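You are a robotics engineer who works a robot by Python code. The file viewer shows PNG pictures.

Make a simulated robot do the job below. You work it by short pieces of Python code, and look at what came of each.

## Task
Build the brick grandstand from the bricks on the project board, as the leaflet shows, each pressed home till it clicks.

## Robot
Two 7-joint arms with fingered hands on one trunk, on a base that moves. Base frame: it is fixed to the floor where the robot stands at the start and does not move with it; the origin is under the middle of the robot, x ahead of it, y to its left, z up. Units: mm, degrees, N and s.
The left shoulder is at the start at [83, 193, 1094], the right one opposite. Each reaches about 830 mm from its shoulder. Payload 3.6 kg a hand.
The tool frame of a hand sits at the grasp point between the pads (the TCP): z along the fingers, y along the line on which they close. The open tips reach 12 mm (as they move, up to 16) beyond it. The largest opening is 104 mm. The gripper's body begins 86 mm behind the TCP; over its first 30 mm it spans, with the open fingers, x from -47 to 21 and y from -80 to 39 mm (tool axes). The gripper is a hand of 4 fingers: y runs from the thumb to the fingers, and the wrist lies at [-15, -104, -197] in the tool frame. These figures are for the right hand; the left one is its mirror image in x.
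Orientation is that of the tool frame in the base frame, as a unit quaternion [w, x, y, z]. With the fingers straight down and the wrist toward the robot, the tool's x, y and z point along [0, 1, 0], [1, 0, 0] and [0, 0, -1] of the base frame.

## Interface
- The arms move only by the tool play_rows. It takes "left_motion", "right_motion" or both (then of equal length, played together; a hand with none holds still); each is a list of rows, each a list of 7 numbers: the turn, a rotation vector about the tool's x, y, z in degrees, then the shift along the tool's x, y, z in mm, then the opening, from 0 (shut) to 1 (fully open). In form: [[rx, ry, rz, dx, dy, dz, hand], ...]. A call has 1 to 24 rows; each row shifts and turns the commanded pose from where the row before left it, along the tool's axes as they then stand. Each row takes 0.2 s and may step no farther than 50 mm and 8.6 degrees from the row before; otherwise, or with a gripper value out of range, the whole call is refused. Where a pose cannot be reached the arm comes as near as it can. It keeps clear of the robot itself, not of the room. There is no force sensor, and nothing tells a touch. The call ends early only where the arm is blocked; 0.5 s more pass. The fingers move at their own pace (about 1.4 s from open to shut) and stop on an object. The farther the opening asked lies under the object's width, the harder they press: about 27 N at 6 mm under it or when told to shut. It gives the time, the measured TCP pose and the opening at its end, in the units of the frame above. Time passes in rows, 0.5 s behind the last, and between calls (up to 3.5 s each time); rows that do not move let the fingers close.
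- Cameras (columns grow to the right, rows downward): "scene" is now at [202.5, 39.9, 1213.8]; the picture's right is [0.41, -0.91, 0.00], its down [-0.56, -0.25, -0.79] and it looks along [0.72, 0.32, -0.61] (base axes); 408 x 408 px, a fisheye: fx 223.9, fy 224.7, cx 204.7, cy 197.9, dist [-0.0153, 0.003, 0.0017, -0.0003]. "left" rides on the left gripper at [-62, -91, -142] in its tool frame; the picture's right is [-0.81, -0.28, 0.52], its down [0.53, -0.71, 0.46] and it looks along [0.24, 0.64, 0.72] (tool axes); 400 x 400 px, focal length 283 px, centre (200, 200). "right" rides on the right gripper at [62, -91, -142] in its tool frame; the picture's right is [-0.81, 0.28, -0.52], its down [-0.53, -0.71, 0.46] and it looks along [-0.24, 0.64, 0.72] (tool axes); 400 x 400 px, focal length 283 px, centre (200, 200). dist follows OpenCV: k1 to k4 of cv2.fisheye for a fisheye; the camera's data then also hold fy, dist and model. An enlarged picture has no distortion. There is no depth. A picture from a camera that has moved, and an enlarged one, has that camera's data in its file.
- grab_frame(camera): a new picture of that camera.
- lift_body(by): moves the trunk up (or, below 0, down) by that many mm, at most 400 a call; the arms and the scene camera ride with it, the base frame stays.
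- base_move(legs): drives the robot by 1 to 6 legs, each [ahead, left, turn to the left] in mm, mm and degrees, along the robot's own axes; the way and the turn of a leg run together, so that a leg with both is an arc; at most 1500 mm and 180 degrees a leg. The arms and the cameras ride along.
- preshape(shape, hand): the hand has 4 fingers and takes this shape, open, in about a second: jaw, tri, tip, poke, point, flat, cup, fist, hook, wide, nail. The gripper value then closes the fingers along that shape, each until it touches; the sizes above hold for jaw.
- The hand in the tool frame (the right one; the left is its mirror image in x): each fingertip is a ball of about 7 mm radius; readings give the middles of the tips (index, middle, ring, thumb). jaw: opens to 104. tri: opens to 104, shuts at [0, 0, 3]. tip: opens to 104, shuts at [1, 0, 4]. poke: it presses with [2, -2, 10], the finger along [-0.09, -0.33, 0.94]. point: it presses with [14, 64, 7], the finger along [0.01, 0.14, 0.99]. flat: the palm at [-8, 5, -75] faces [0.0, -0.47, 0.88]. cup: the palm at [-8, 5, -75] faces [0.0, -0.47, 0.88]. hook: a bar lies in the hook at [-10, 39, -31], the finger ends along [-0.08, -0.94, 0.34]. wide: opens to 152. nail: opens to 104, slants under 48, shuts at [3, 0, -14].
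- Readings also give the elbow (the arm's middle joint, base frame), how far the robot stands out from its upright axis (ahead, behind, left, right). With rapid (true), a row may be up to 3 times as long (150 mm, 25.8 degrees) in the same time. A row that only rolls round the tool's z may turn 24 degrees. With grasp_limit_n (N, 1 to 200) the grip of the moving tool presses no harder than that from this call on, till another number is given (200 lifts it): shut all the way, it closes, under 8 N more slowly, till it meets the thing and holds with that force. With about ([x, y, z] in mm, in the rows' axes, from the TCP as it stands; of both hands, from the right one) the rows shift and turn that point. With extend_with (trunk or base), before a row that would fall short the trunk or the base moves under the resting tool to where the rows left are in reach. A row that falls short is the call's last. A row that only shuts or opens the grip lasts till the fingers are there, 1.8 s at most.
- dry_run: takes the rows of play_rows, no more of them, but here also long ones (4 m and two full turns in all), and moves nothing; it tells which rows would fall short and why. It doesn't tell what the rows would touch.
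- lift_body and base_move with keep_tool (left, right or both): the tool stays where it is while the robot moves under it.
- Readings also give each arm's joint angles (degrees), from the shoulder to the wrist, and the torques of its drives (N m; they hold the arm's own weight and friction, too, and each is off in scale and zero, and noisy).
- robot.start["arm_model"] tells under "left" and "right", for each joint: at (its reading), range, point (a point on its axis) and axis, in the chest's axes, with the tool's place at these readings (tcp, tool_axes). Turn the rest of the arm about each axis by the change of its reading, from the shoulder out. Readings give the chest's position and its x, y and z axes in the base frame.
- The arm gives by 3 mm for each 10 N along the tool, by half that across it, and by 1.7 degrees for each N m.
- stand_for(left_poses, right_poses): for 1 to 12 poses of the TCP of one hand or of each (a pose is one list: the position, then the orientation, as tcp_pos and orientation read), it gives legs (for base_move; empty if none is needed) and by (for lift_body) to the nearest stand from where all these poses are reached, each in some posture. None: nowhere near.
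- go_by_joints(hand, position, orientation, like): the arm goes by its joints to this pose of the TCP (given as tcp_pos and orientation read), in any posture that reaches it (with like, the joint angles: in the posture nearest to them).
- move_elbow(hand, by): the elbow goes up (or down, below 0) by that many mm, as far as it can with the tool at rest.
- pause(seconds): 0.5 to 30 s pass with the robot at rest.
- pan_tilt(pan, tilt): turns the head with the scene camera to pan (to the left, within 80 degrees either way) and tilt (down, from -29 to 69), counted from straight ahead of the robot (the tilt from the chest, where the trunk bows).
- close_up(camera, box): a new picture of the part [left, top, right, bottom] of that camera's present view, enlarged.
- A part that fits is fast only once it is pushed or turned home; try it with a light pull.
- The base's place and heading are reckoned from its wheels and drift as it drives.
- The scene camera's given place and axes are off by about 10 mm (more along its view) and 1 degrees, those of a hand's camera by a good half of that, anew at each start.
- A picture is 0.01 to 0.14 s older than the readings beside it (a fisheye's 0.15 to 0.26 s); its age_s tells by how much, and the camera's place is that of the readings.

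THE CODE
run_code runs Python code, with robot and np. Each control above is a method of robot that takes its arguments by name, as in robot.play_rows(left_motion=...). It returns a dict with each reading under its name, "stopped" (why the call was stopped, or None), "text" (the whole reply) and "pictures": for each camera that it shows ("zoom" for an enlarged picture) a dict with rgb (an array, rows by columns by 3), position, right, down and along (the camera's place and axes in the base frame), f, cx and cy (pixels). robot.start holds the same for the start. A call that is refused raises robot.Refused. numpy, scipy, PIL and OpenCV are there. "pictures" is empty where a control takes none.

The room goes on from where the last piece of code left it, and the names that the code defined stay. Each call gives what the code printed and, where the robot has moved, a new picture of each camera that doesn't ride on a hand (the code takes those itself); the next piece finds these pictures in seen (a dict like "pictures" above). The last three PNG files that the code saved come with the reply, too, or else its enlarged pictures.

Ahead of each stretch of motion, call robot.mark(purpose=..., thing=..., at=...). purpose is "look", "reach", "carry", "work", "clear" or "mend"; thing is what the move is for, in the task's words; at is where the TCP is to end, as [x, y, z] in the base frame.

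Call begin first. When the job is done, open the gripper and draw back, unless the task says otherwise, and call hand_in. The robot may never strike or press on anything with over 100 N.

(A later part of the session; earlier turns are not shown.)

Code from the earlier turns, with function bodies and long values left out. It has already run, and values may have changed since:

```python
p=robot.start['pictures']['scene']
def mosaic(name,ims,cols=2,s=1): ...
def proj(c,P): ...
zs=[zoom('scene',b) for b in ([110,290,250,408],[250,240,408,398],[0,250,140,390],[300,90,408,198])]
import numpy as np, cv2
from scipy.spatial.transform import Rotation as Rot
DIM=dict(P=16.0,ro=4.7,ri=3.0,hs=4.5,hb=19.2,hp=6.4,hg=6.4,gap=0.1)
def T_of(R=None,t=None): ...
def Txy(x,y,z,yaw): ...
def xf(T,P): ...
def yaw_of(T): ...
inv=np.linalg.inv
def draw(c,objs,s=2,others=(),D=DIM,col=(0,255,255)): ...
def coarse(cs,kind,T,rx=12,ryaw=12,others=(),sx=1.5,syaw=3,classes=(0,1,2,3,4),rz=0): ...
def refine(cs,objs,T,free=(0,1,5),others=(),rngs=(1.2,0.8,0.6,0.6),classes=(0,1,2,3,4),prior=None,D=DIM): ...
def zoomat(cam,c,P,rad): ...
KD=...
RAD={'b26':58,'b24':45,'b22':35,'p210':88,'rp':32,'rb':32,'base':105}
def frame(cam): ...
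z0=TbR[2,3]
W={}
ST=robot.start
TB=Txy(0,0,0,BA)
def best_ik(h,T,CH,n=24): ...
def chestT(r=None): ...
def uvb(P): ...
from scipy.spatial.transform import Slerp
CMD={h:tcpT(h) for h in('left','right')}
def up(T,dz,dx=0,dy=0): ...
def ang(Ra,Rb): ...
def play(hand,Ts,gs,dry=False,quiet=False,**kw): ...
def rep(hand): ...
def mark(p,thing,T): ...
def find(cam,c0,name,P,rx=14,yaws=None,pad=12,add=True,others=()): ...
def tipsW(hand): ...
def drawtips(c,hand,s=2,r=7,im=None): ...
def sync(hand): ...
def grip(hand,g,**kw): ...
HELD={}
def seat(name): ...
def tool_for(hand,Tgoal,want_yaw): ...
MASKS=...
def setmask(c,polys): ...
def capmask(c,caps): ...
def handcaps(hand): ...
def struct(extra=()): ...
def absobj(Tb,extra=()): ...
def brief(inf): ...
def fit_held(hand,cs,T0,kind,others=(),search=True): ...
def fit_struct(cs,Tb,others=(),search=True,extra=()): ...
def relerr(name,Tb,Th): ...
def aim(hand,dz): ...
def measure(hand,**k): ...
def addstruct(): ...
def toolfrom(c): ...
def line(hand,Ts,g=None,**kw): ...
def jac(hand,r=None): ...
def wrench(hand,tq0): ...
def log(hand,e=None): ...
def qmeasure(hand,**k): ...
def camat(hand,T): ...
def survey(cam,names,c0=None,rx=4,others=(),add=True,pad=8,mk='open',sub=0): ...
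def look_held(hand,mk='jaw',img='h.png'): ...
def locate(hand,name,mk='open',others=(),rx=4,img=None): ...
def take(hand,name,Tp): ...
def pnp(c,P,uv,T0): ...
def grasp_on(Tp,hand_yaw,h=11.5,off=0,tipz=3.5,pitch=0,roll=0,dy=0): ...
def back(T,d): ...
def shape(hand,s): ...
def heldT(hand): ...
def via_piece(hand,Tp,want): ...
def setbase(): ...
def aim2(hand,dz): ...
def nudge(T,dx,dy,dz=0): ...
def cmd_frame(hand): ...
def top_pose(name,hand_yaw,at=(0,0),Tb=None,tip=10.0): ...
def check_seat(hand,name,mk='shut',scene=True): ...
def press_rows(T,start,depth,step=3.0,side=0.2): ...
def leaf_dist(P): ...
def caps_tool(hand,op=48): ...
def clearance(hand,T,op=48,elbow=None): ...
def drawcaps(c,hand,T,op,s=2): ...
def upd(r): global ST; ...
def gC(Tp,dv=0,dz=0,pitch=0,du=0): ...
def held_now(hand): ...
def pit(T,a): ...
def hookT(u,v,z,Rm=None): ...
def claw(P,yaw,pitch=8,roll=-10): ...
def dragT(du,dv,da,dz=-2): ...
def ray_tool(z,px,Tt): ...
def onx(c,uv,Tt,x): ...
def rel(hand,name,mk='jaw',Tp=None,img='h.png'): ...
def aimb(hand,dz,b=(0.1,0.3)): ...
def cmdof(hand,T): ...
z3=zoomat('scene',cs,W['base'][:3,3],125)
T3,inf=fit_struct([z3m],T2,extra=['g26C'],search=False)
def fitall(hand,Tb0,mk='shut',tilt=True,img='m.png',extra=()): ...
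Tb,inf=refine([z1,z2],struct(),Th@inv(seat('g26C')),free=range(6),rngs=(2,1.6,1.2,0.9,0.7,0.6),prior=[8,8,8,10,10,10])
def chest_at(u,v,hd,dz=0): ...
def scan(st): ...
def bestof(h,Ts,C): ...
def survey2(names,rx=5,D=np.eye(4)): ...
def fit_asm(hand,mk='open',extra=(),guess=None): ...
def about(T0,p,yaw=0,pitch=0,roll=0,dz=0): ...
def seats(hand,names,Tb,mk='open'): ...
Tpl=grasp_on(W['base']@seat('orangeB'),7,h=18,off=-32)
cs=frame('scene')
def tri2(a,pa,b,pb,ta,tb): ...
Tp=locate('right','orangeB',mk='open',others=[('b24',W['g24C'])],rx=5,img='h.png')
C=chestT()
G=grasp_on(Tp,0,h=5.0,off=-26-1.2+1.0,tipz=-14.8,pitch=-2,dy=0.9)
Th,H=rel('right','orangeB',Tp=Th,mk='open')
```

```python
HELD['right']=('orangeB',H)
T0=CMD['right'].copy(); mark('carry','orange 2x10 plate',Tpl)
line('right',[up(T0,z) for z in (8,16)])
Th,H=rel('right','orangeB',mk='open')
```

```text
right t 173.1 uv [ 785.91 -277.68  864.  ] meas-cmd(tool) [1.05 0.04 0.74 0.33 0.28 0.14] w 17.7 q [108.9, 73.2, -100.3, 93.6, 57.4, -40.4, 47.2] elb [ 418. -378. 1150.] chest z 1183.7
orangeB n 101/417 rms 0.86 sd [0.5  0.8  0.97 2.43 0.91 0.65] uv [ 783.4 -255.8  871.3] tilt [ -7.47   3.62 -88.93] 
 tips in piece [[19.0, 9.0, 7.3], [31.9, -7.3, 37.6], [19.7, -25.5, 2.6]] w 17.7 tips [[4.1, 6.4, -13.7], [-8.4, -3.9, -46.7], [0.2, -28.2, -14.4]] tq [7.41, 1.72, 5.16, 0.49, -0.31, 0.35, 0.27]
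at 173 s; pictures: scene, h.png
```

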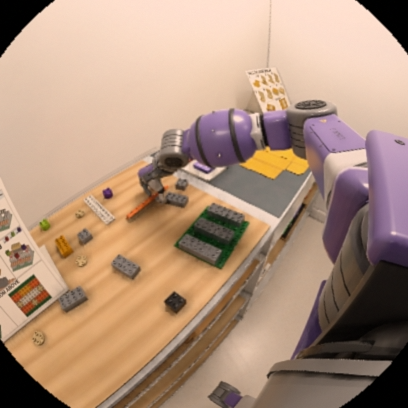

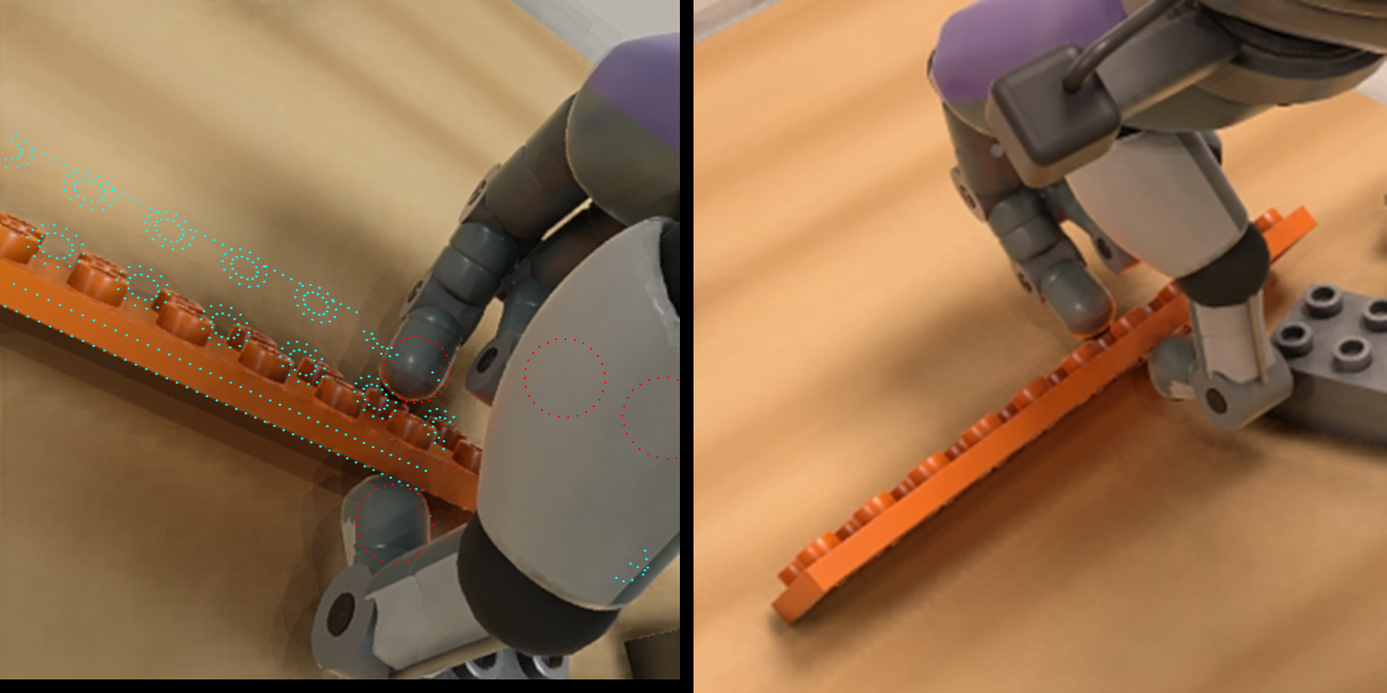

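```python
HELD.pop('right',None)
T0=CMD['right'].copy(); mark('mend','orange 2x10 plate',up(T0,-11))
play('right',[up(T0,-5),up(T0,-10),up(T0,-11),up(T0,-11)],[0.18,0.26,0.36,0.45],grasp_limit_n=200)
c0=frame('right'); P=xf(toolfrom(c0),ST['right_fingertips'])[[0,3]].mean(0)
mosaic('h.png',[drawtips(zoomat('right',c0,P+TB[:3,:3]@[0,25,0],80),'right'),drawtips(zoomat('scene',frame('scene'),P+TB[:3,:3]@[0,25,0],90),'right')],2,1.1); print(ST['right_fingertips'])
```

```text
right t 174.7 uv [ 785.85 -278.5   853.8 ] meas-cmd(tool) [ 0.23  0.06 -0.06  0.33  0.28  0.14] w 44.7 q [107.5, 72.7, -100.5, 92.9, 56.3, -39.1, 48.2] elb [ 419. -380. 1147.] chest z 1183.7
[[1.2, 30.9, -13.5], [-8.4, -3.9, -46.7], [-24.4, -6.6, -55.0], [1.6, -31.1, -13.7]]
at 176 s; pictures: scene, h.png
```

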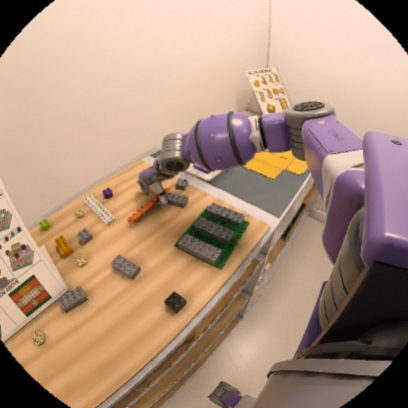

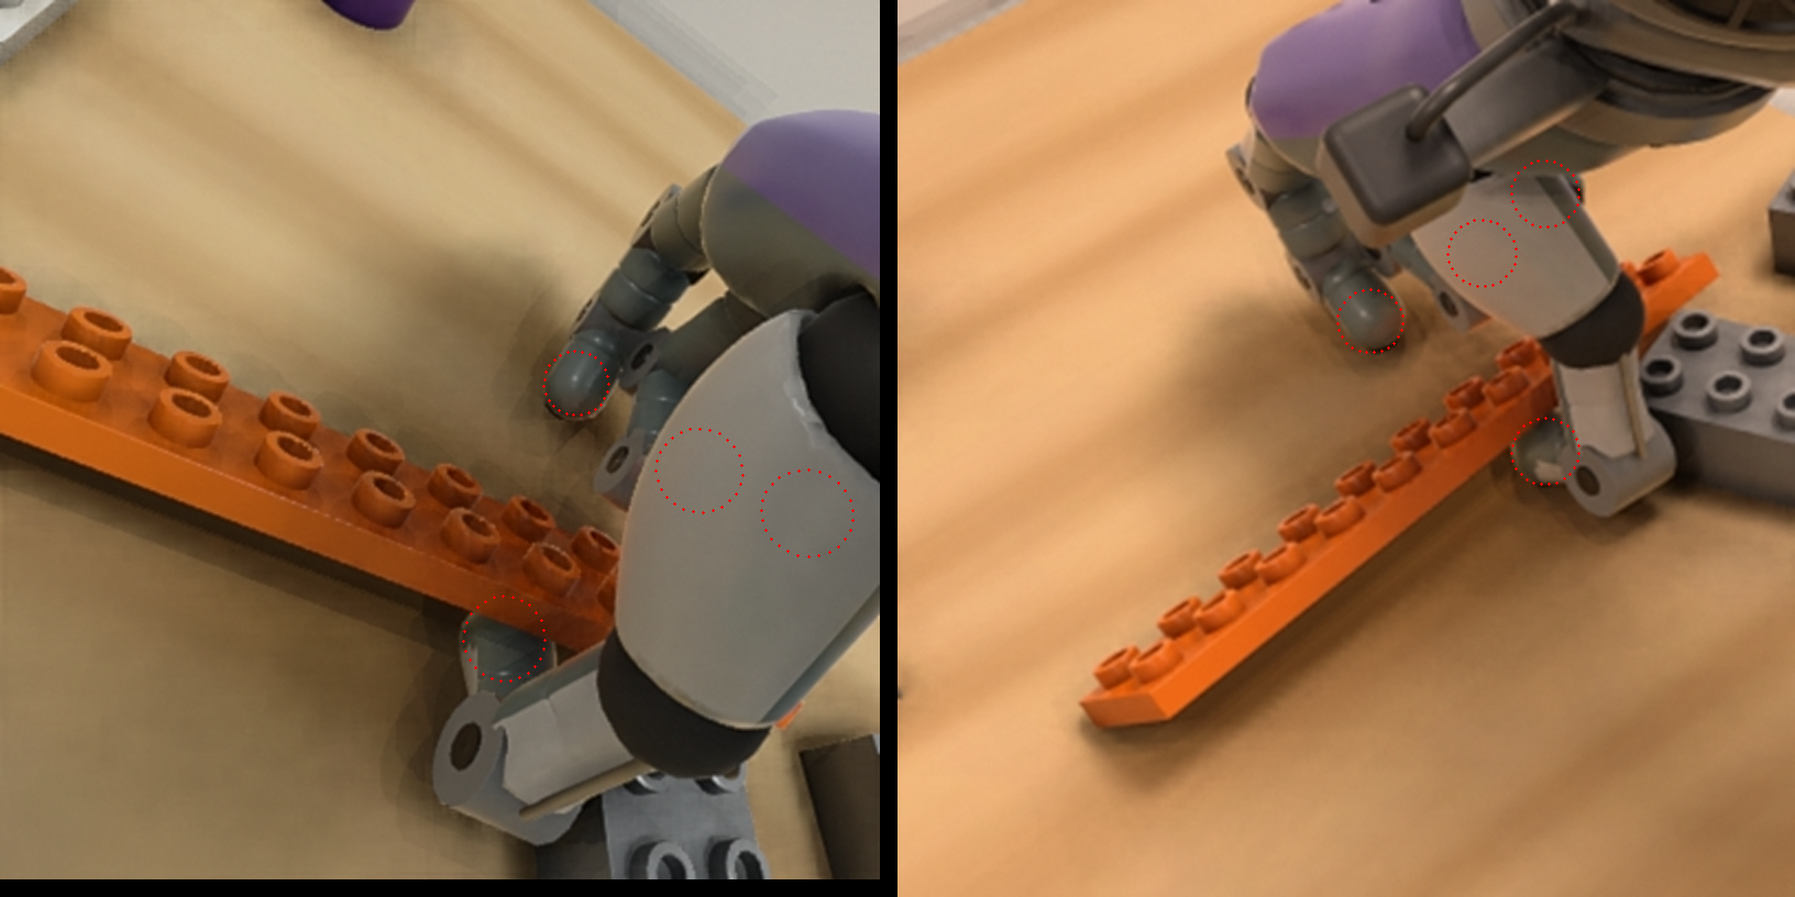

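```python
T0=CMD['right'].copy()
line('right',[up(T0,0,-8,1),up(T0,0,-14,2)])
c0=frame('right'); P=xf(toolfrom(c0),ST['right_fingertips'])[[0,3]].mean(0)
mosaic('h.png',[drawtips(zoomat('right',c0,P+TB[:3,:3]@[0,25,0],80),'right'),drawtips(zoomat('scene',frame('scene'),P+TB[:3,:3]@[0,25,0],90),'right')],2,1.1); print(ST['right_fingertips'])
```

```text
right t 181.1 uv [ 772.5  -276.77  853.7 ] meas-cmd(tool) [0.02 0.73 0.06 0.33 0.28 0.14] w 45.1 q [107.0, 74.9, -100.2, 96.6, 53.9, -39.8, 50.5] elb [ 409. -383. 1152.] chest z 1183.7
[[1.2, 30.9, -13.5], [-8.4, -3.9, -46.7], [-24.4, -6.6, -55.0], [1.6, -31.1, -13.7]]
at 181 s; pictures: scene, h.png
```

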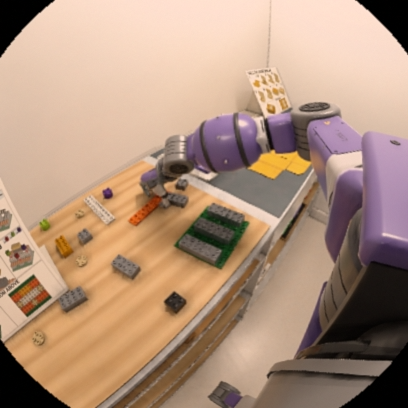

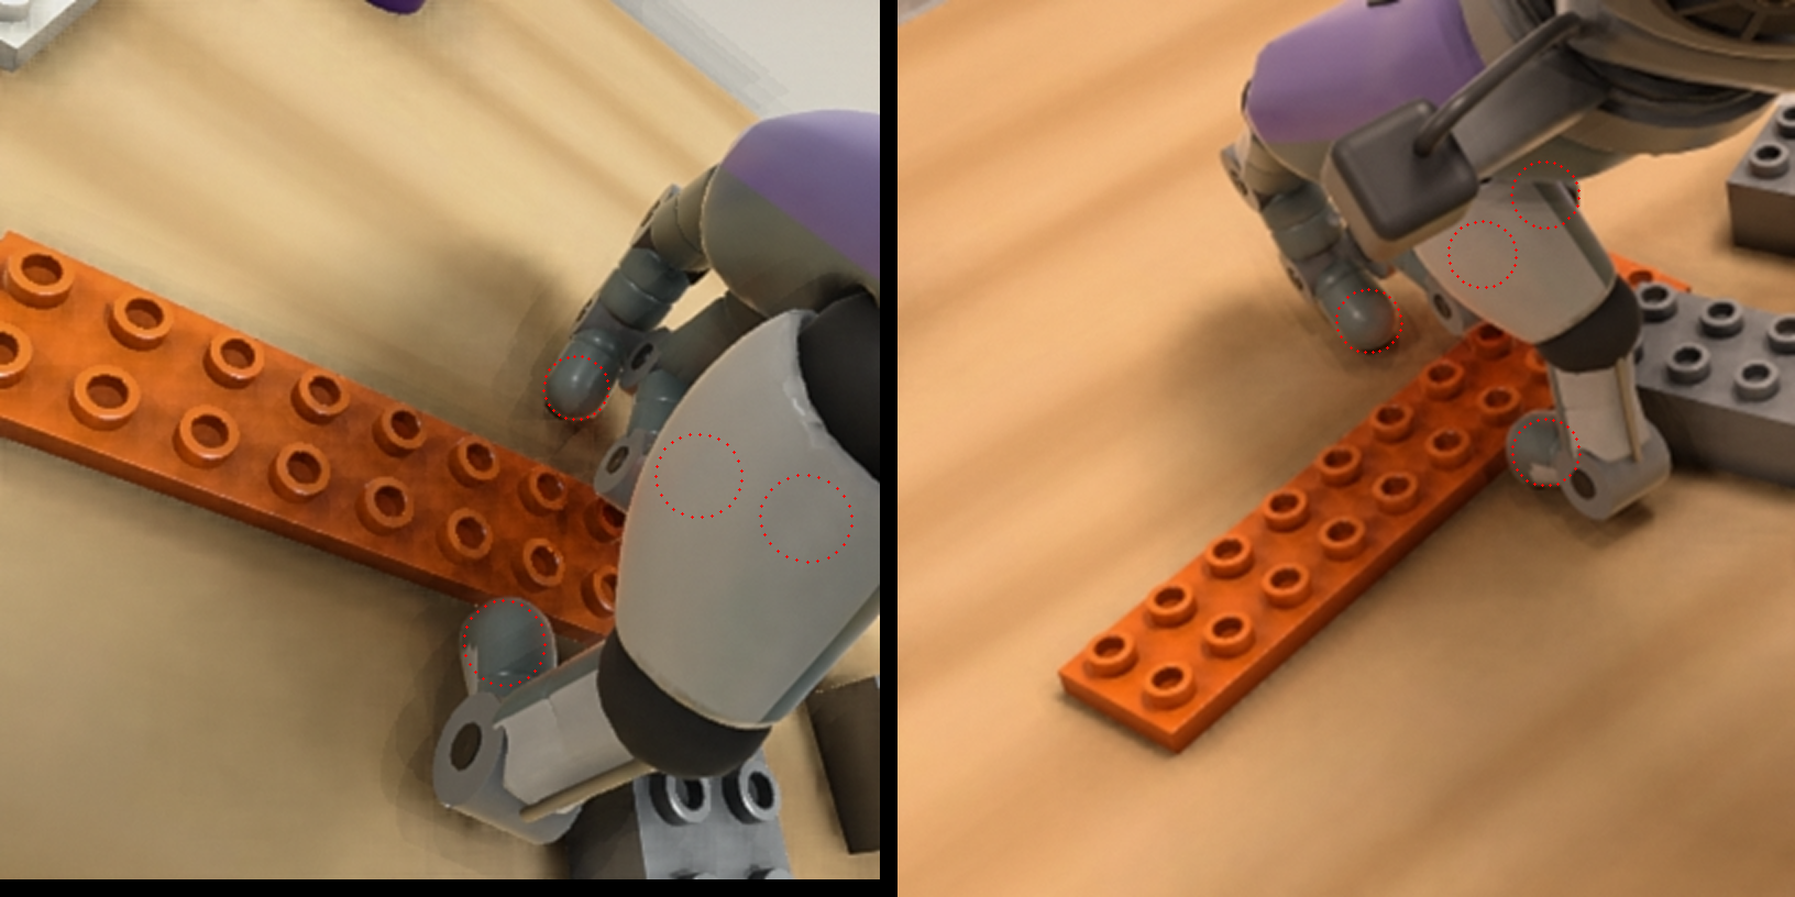

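```python
MASKS['nail']=MASKS['open']
W['orangeB']=TB@Txy(762,-251,z0,-85)
c0=frame('right'); z=setmask(zoomat('right',c0,W['orangeB'][:3,3]+TB[:3,:3]@[0,15,0],75),MASKS['open'])
T,s_=coarse([z],'p210',W['orangeB'],rx=9,ryaw=7,sx=1,syaw=1); print(s_,uvb(T[:3,3]),yaw_of(inv(TB)@T))
Th,H=rel('right','orangeB',Tp=T,mk='open'); W['orangeB']=Txy(*Th[:3,3],yaw_of(Th)); Tp=W['orangeB']
S2=survey2(['g24C'],rx=6)
print(xf(inv(Tp),xf(S2.get('g24C',W['g24C']),[[32,16,0],[32,-16,0],[-32,16,0]])))
```

```text
0.5946477314564512 [[ 763.08 -251.91  858.68]] -84.0
orangeB n 452/467 rms 0.75 sd [0.15 0.23 0.28 0.41 0.4  0.26] uv [ 763.1 -251.5  858.8] tilt [  0.    -0.05 -83.88] 
 tips in piece [[30.8, 37.3, 9.8], [33.9, 0.4, 41.9], [19.3, -23.6, 8.1]] w 45.1 tips [[1.2, 30.9, -13.5], [-8.4, -3.9, -46.7], [1.6, -31.1, -13.7]] tq [7.42, 1.89, 5.52, 0.45, -0.33, 0.61, 0.17]
g24C 0.57 n 237/276 rms 0.71 sd [0.1  0.12 0.34] [ 0.11  0.17 -0.14]
[[ 33.12 -21.26  -0.11]
 [ 64.45 -14.75  -0.11]
 [ 46.14 -83.92  -0.11]]
at 181 s; pictures: h.png
```

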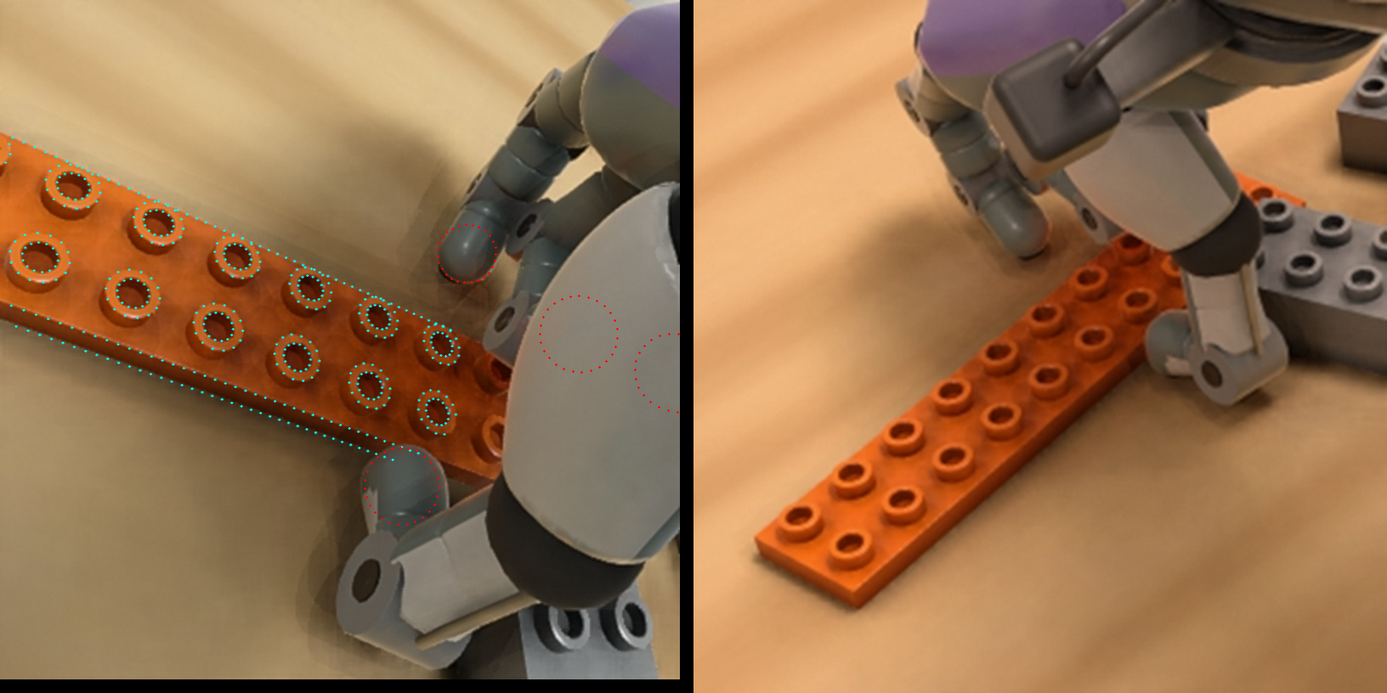

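```python
G=grasp_on(Tp,0,h=1.0,off=-22.5-1.3,tipz=-14.5,pitch=2.5,dy=3.0)
T0=CMD['right'].copy(); mark('mend','orange 2x10 plate',G); tq0=np.array(ST['right_joint torques'])
Gu=up(G,10.5)
play('right',[T_of(Slerp([0,1],Rot.from_matrix([T0[:3,:3],G[:3,:3]]))(0.5).as_matrix(),(T0[:3,3]+Gu[:3,3])/2+[0,0,1]),Gu,up(G,5),G],[0.45,0.42,0.41,0.41])
Th,H=rel('right','orangeB',Tp=Tp,mk='open'); print(wrench('right',tq0))
```

```text
right t 182.2 uv [ 770.45 -276.6   852.4 ] meas-cmd(tool) [-1.92  1.9  -7.19 -0.63  0.16 -0.07] w 43.6 q [108.0, 73.6, -100.4, 91.1, 71.2, -37.5, 26.4] elb [ 412. -380. 1149.] chest z 1183.8
orangeB n 454/475 rms 0.68 sd [0.08 0.21 0.26 0.4  0.37 0.25] uv [ 763.5 -251.1  858.6] tilt [  0.01   0.08 -83.81] 
 tips in piece [[25.3, 34.9, 6.6], [34.3, 3.0, 39.2], [25.0, -21.9, 9.0]] w 43.6 tips [[0.6, 29.1, -15.1], [-8.4, -3.9, -46.7], [0.8, -27.8, -15.7]] tq [4.16, -0.19, 1.97, 1.41, 0.52, -0.46, 0.14]
(array([-3.05,  3.45, -6.2 ]), array([-3.26, -2.08, -3.55,  0.96,  0.85, -1.07, -0.03]))
at 182 s; pictures: scene, h.png
```

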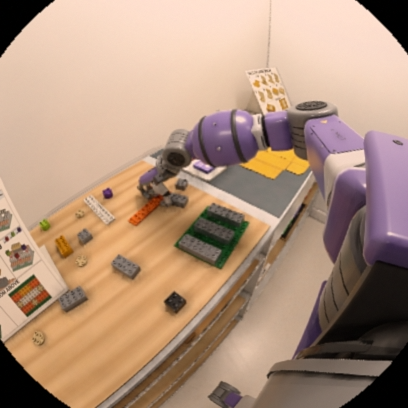

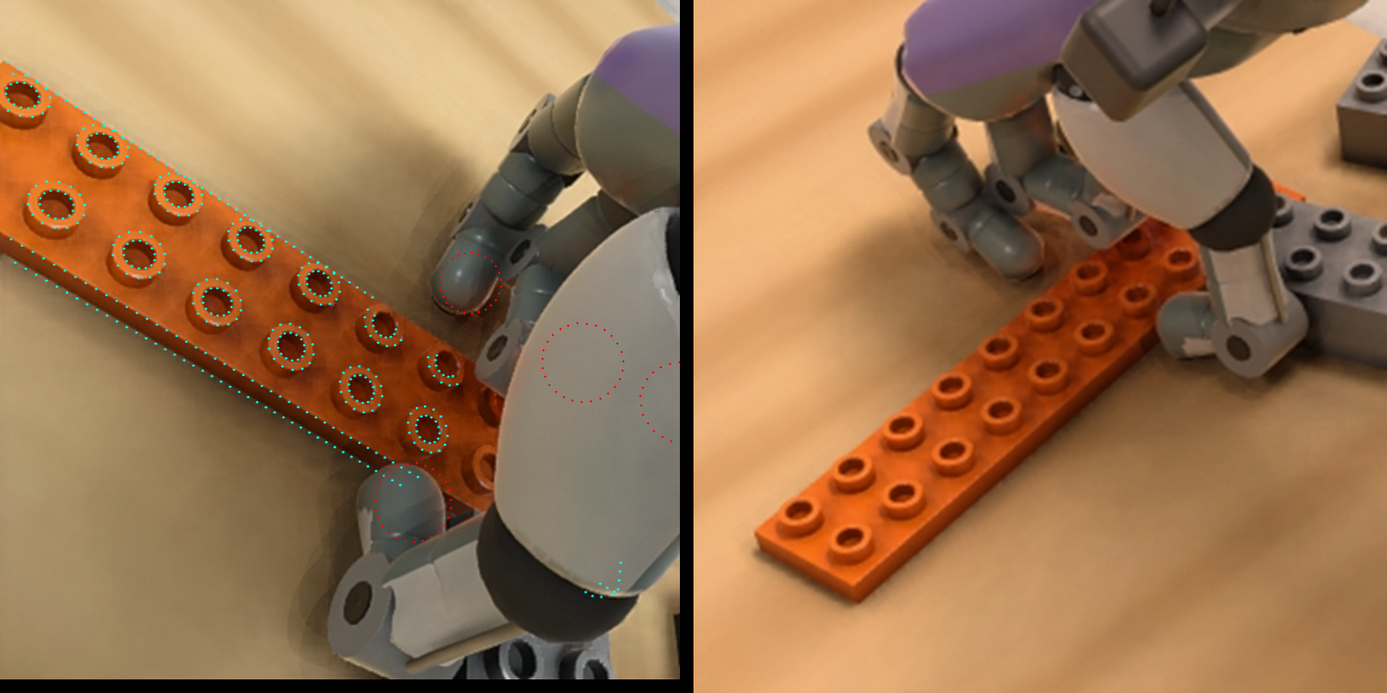

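```python
grip('right',0.0,grasp_limit_n=6); rep('right')
Th,H=rel('right','orangeB',Tp=up(Th,1,6,0),mk='open')
def tipshots(hand,rad=26,img='h2.png'):
    c0=frame(hand); cs=frame('scene'); tp=xf(toolfrom(c0),ST[hand+'_fingertips']); P=tp[[0,3]].mean(0)
    mosaic(img,[cv2.resize(zoomat(hand,c0,P,rad+8)['rgb'],(800,800),interpolation=cv2.INTER_CUBIC),cv2.resize(zoomat('scene',cs,P,rad+14)['rgb'],(800,800),interpolation=cv2.INTER_CUBIC)],2,1.1)
tipshots('right')
```

```text
grip 34.9 [[2.6, 22.8, -15.0], [-9.0, -3.3, -47.1], [-24.4, -6.6, -55.0], [1.9, -24.0, -15.5]] None
right t 182.9 uv [ 770.42 -276.38  852.4 ] meas-cmd(tool) [-1.7   1.89 -7.19 -0.63  0.16 -0.07] w 34.9 q [108.0, 73.6, -100.4, 91.1, 71.2, -37.5, 26.5] elb [ 412. -380. 1149.] chest z 1183.7
orangeB n 415/435 rms 0.66 sd [0.1  0.23 0.28 0.4  0.44 0.3 ] uv [ 766.8 -250.4  858.8] tilt [ -0.09   0.02 -81.82] 
 tips in piece [[24.3, 24.5, 6.5], [35.1, -1.0, 39.4], [23.3, -22.3, 8.5]] w 34.9 tips [[2.6, 22.8, -15.0], [-9.0, -3.3, -47.1], [1.9, -24.0, -15.5]] tq [4.4, -0.01, 2.06, 1.48, 0.46, -0.4, 0.07]
at 183 s; pictures: scene, h.png, h2.png
```

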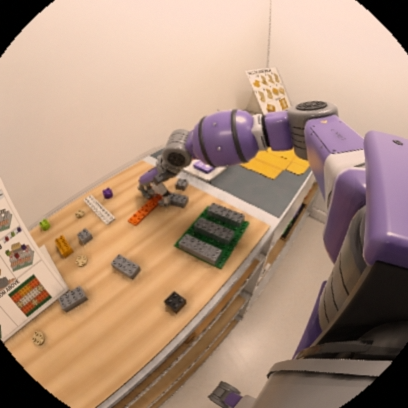

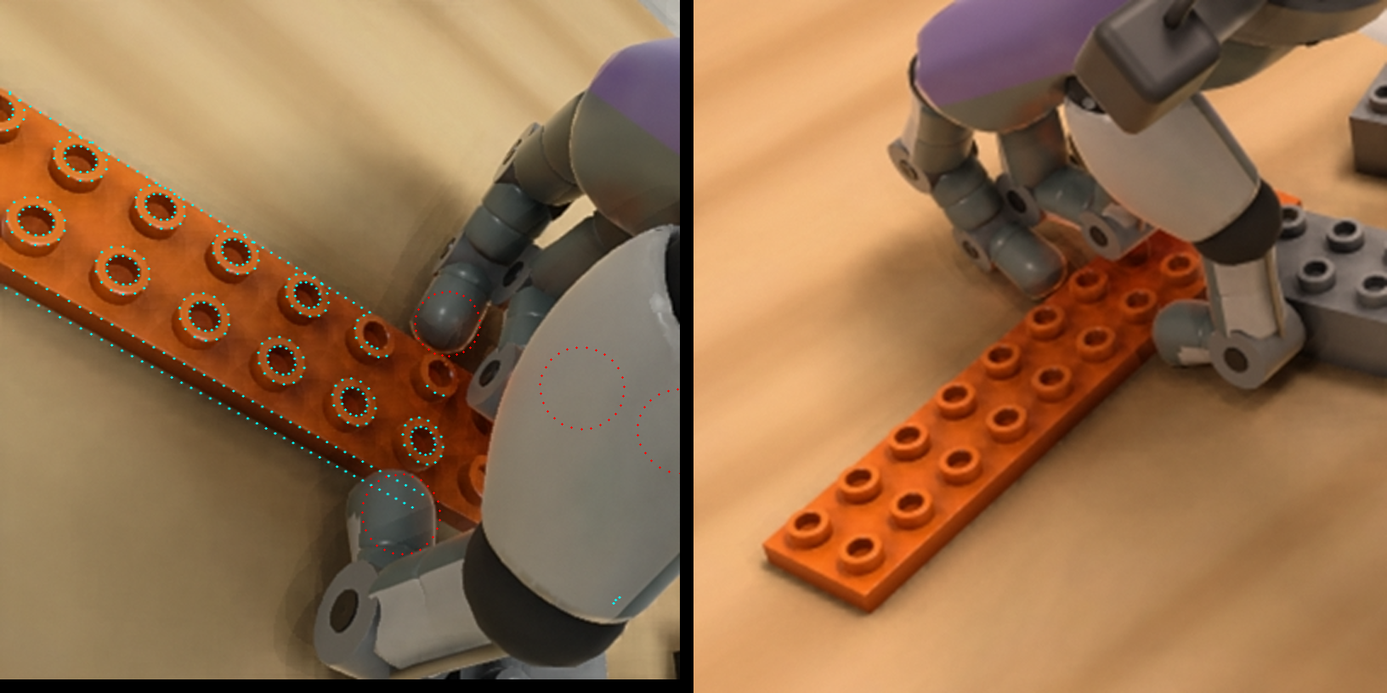

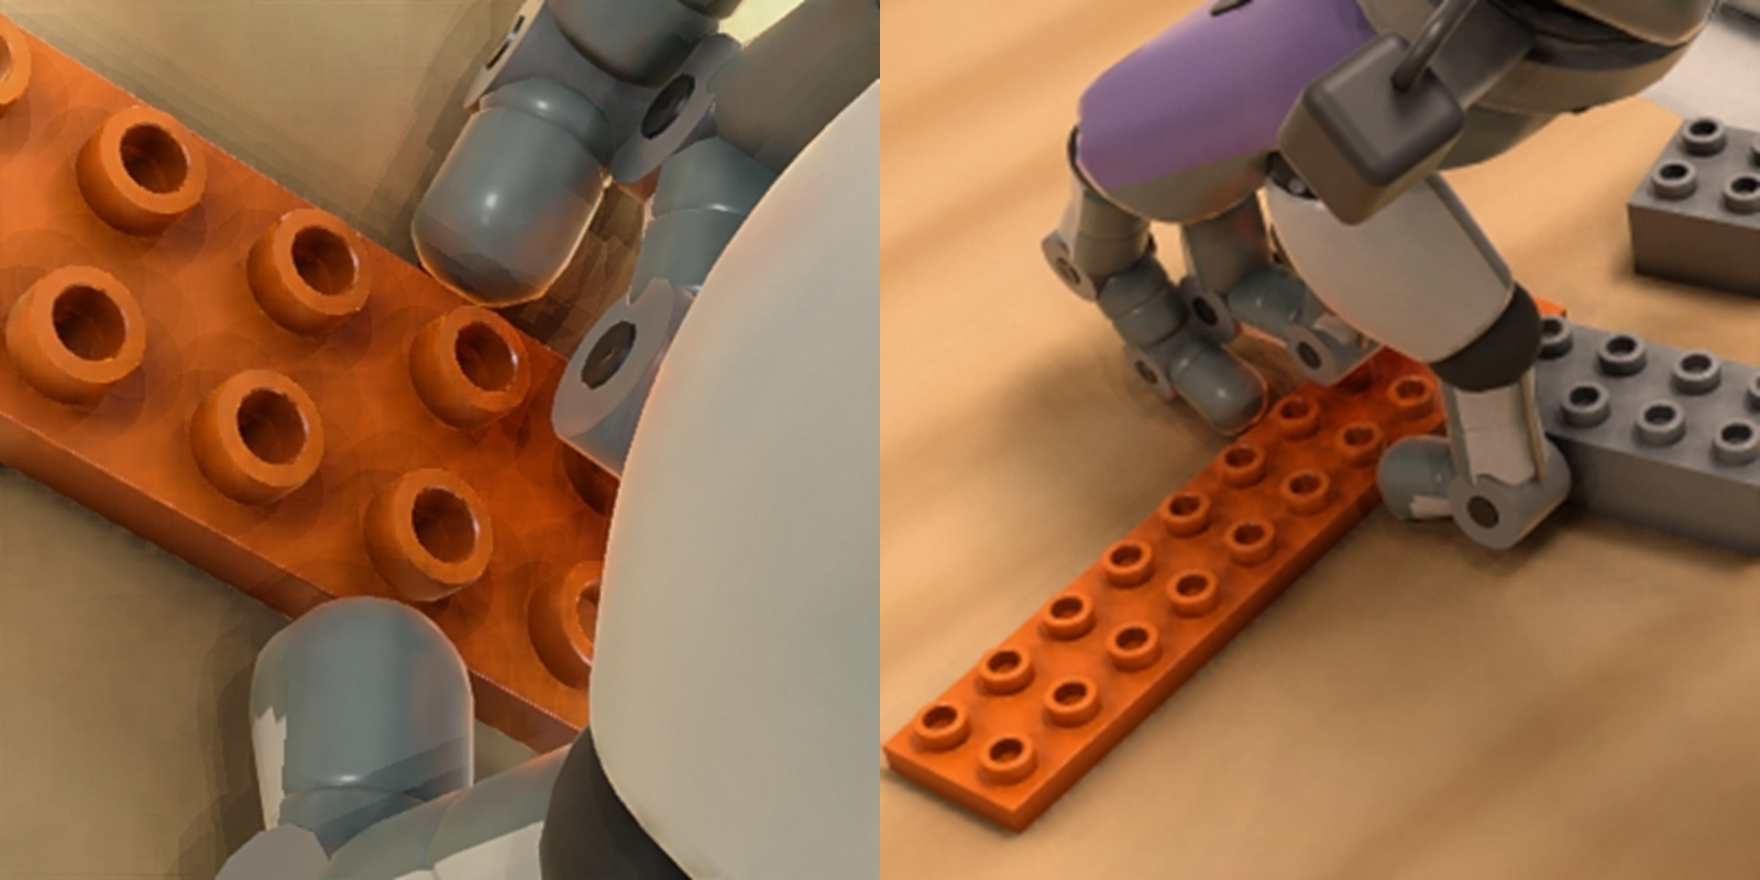

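```python
r=upd(robot.play_rows(right_motion=[[0,0,0,0,0,0,0.0]]*2,grasp_limit_n=10)); rep('right')
Th,H=rel('right','orangeB',Tp=Th,mk='open'); tipshots('right')
```

```text
right t 183.8 uv [ 769.72 -275.3   853.  ] meas-cmd(tool) [-0.56  1.29 -7.77 -0.69  0.07  0.03] w 19.1 q [108.2, 73.7, -100.4, 91.2, 71.0, -37.8, 26.6] elb [ 412. -380. 1149.] chest z 1183.7
orangeB n 280/459 rms 1.15 sd [0.12 0.35 0.44 0.84 0.61 0.39] uv [ 767.2 -254.2  859.8] tilt [  3.19  -3.2  -83.79] 
 tips in piece [[19.9, 14.3, 5.0], [32.9, 2.1, 40.2], [22.2, -21.3, 10.4]] w 19.1 tips [[3.7, 12.7, -14.1], [-9.3, -3.1, -47.8], [1.3, -23.2, -15.7]] tq [3.7, -0.83, 1.64, 1.89, 0.67, -0.4, 0.14]
at 184 s; pictures: scene, h.png, h2.png
```

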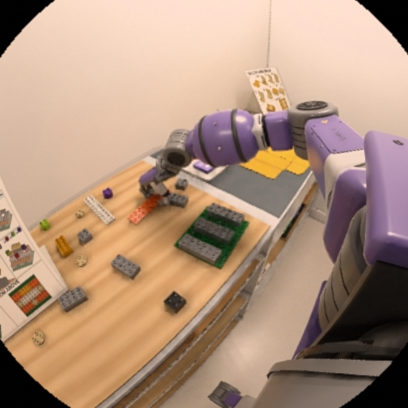

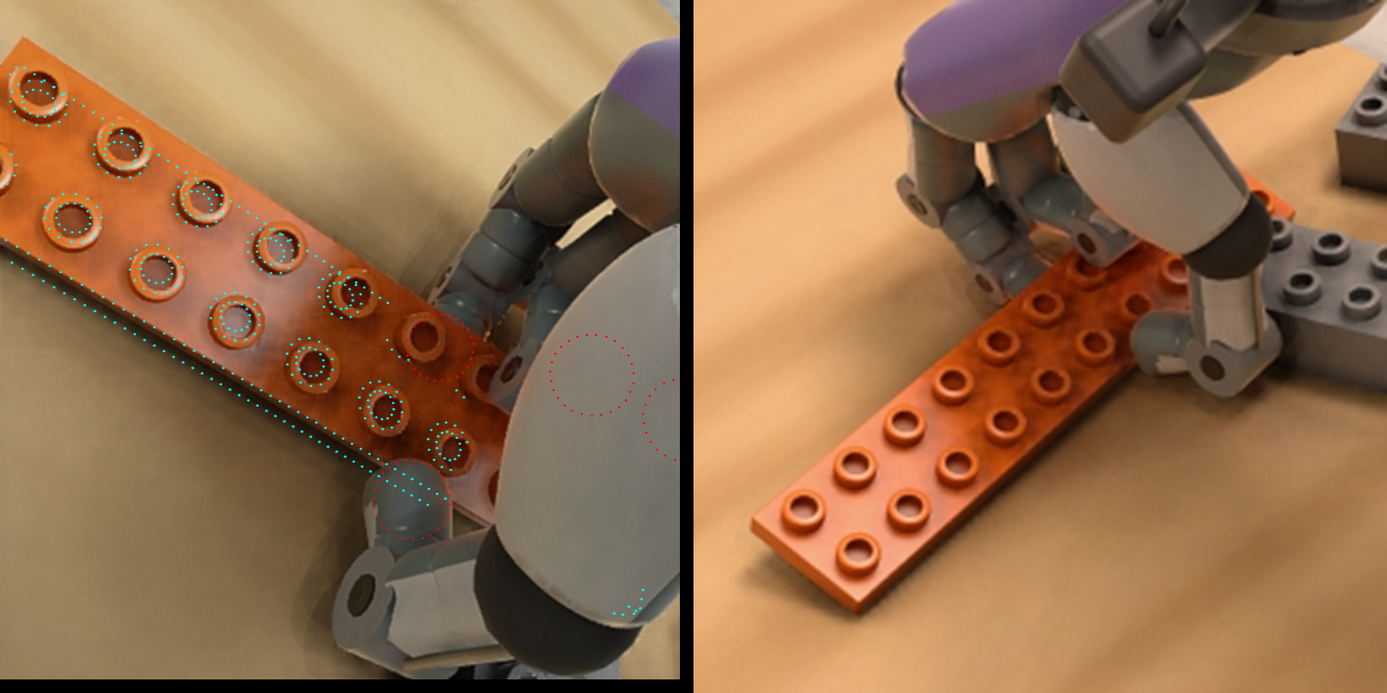

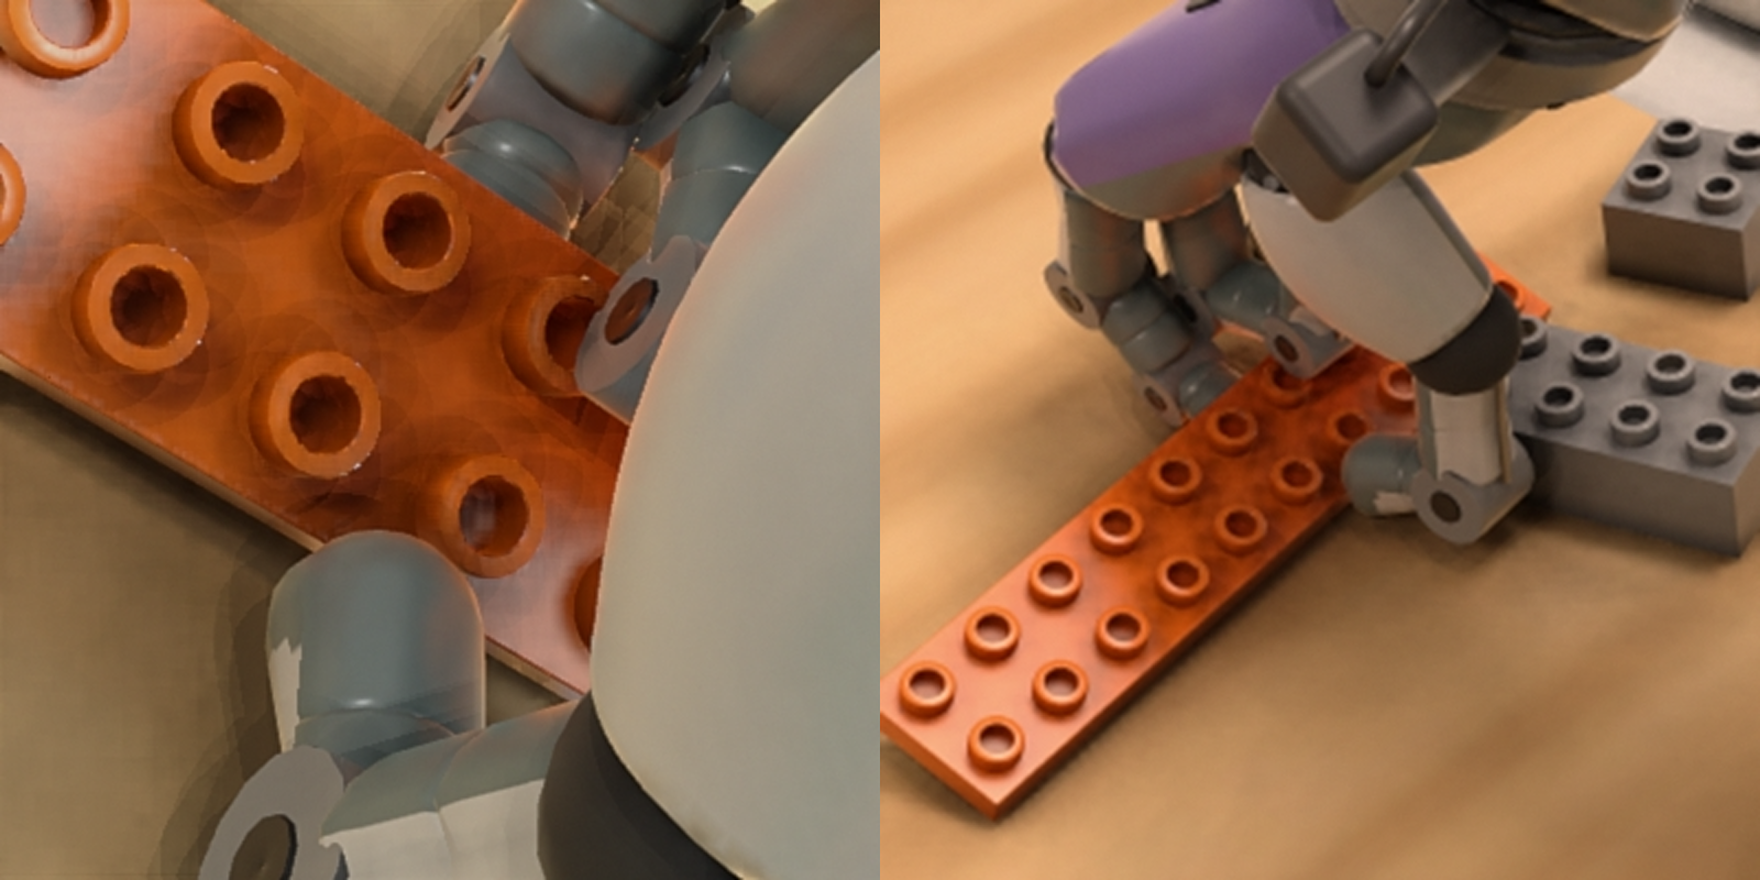

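```python
def fit_tilted(hand,name,T0,rolls,mk='open',rx=5):
    kind=KD[name]; c0=frame(hand); Tt=toolfrom(c0)
    z1=setmask(zoomat(hand,c0,T0[:3,3]+[0,0,10],min(RAD[kind],62)+6),MASKS[mk][:1]); best=None
    for a in rolls:
        T=T0@T_of(Rot.from_euler('x',a,degrees=True).as_matrix(),[0,0,16*abs(np.sin(np.radians(a)))]); T,s_=coarse([z1],kind,T,rx=rx,ryaw=4,sx=1,syaw=1,rz=2)
        if best is None or s_>best[0]: best=(s_,T)
    Th,inf=refine([z1],kind,best[1],free=range(6),rngs=(2,1.6,1.2,0.9,0.7,0.6),prior=[8,8,8,12,12,12]); H=inv(Tt)@Th
    print(round(best[0],2),brief(inf),uvb(Th[:3,3]),'roll/pitch',np.degrees(np.arcsin(Th[2,[1,0]])).round(1),'tips in piece',xf(inv(H),ST[hand+'_fingertips']).round(1).tolist())
    mosaic('h.png',[drawtips(z1,hand,im=draw(z1,[(kind,Th)]))],1,1.0); return Th,H
Th,H=fit_tilted('right','orangeB',TB@Txy(765,-251,z0,-82),(12,17,22,27))
print(xf(Th,[[80,16,0],[80,-16,0],[-80,16,0],[-80,-16,0]])[:,2]-z0)
```

```text
0.58 n 403/470 rms 0.90 sd [0.08 0.15 0.3  0.69 0.39 0.13] [[ 767.46 -254.52  865.51]] roll/pitch [20.8 -0.3] tips in piece [[19.5, 12.8, -4.3], [32.2, 11.3, 33.1], [47.2, 10.8, 41.2], [21.6, -19.7, 11.2]]
[12.07  0.69 12.97  1.59]
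at 184 s; pictures: h.png
```

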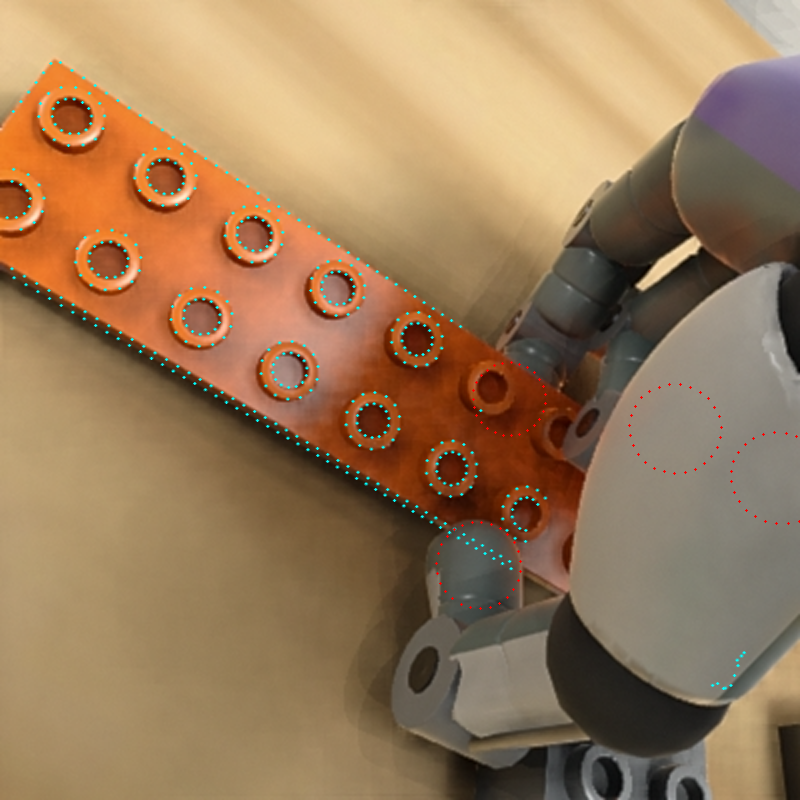

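```python
T0=CMD['right'].copy(); mark('mend','orange 2x10 plate',up(T0,11))
play('right',[up(T0,5),up(T0,8),up(T0,10,2,0)],[0.28,0.38,0.45],grasp_limit_n=200)
Th,H=fit_tilted('right','orangeB',TB@Txy(765,-253,z0,-83),(0,12,20))
print(ST['right_fingertips'])
```

```text
right t 184.9 uv [ 769.73 -274.36  856.4 ] meas-cmd(tool) [ 0.6  -0.3  -1.09  0.08 -0.02 -0.06] w 46.7 q [108.5, 73.5, -100.0, 91.4, 71.8, -39.2, 26.0] elb [ 416. -379. 1152.] chest z 1183.7
0.59 n 468/477 rms 0.71 sd [0.1  0.21 0.26 0.43 0.4  0.26] [[ 764.72 -250.29  858.15]] roll/pitch [0. 0.] tips in piece [[24.5, 33.6, 9.6], [33.7, 2.2, 44.2], [48.4, -2.8, 51.9], [21.4, -27.5, 11.9]]
[[1.4, 30.3, -14.3], [-9.5, -2.1, -47.5], [-24.4, -6.6, -55.0], [1.2, -30.9, -13.9]]
at 185 s; pictures: scene, h.png
```

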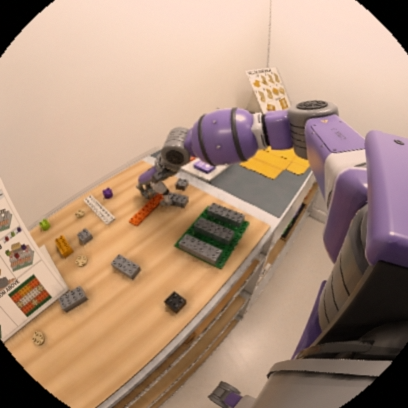

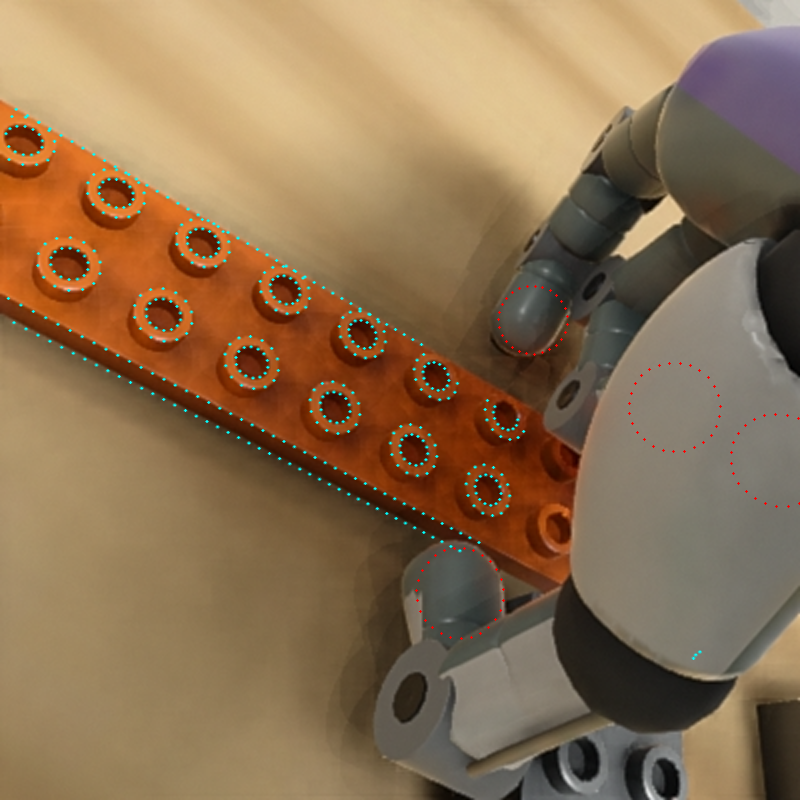

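```python
W['orangeB']=Txy(*Th[:3,3],yaw_of(Th)); Tp=W['orangeB']; print(DIM)
from scipy.ndimage import map_coordinates
import matplotlib
def side_profile(c,T,y,xs,zs):
    im=c['rgb'].astype(float); out=[]
    for z_ in zs:
        u=proj(c,xf(T,np.c_[xs,np.full(len(xs),y),np.full(len(xs),z_)])); out.append([map_coordinates(im[...,k],[u[:,1]-0.0,u[:,0]-0.0],order=1).mean() for k in range(3)])
    return np.array(out)
c0=frame('right'); z=zoomat('right',c0,xf(Th,[[-20,-14,4]])[0],22); zs=np.arange(-1.5,8.6,0.5)
p=side_profile(z,Th,-15.9,np.linspace(-32,-8,40),zs)
for a,b in zip(zs,p): print(a,b.round())
cs=frame('scene'); z3=zoomat('scene',cs,xf(Th,[[-68,-6,4]])[0],28)
T3,inf=refine([zoomat('scene',cs,xf(Th,[[-30,0,4]])[0],60)],'p210',Th,free=[0,1,5],rngs=(3,2,1.4,1,0.7)); print(brief(inf))
mosaic('h.png',[draw(z,[('p210',Th)],2),draw(z3,[('p210',T3)],2)],2,1.1)
```

```text
{'P': 16.0, 'ro': 4.65, 'ri': 2.78, 'hs': 4.3, 'hb': 19.2, 'hp': 6.4, 'hg': 5.0, 'gap': 0.15}
Traceback (most recent call last):
  File "code148", line 3, in <module>
    import matplotlib
ModuleNotFoundError: No module named 'matplotlib'
at 185 s; pictures: none, as the robot has not moved
```

```python
def side_profile(c,T,y,xs,zs):
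    im=c['rgb'].astype(float); out=[]
    for z_ in zs:
        u=proj(c,xf(T,np.c_[xs,np.full(len(xs),y),np.full(len(xs),z_)])); out.append([map_coordinates(im[...,k],[u[:,1]-0.5,u[:,0]-0.5],order=1).mean() for k in range(3)])
    return np.array(out)
c0=frame('right'); z=zoomat('right',c0,xf(Th,[[-20,-14,4]])[0],22); zs=np.arange(-1.5,8.6,0.5)
p=side_profile(z,Th,-15.9,np.linspace(-32,-8,40),zs)
for a,b in zip(zs,p): print(a,b.round())
cs=frame('scene'); z3=zoomat('scene',cs,xf(Th,[[-68,-6,4]])[0],28)
T3,inf=refine([zoomat('scene',cs,xf(Th,[[-30,0,4]])[0],60)],'p210',Th,free=[0,1,5],rngs=(3,2,1.4,1,0.7)); print(brief(inf))
mosaic('h.png',[draw(z,[('p210',Th)],2),draw(z3,[('p210',T3)],2)],2,1.1)
```

```text
-1.5 [106.  82.  53.]
-1.0 [98. 76. 49.]
-0.5 [88. 67. 43.]
0.0 [78. 59. 37.]
0.5 [76. 53. 33.]
1.0 [80. 38. 14.]
1.5 [92. 38.  9.]
2.0 [103.  43.  11.]
2.5 [112.  49.  12.]
3.0 [118.  52.  14.]
3.5 [125.  56.  15.]
4.0 [130.  59.  15.]
4.5 [135.  62.  17.]
5.0 [138.  64.  17.]
5.5 [141.  66.  18.]
6.0 [145.  68.  20.]
6.5 [150.  68.  17.]
7.0 [189.  99.  47.]
7.5 [199. 104.  51.]
8.0 [193.  95.  36.]
8.5 [191.  94.  36.]
n 630/838 rms 0.71 sd [0.06 0.06 0.08]
at 185 s; pictures: h.png
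```

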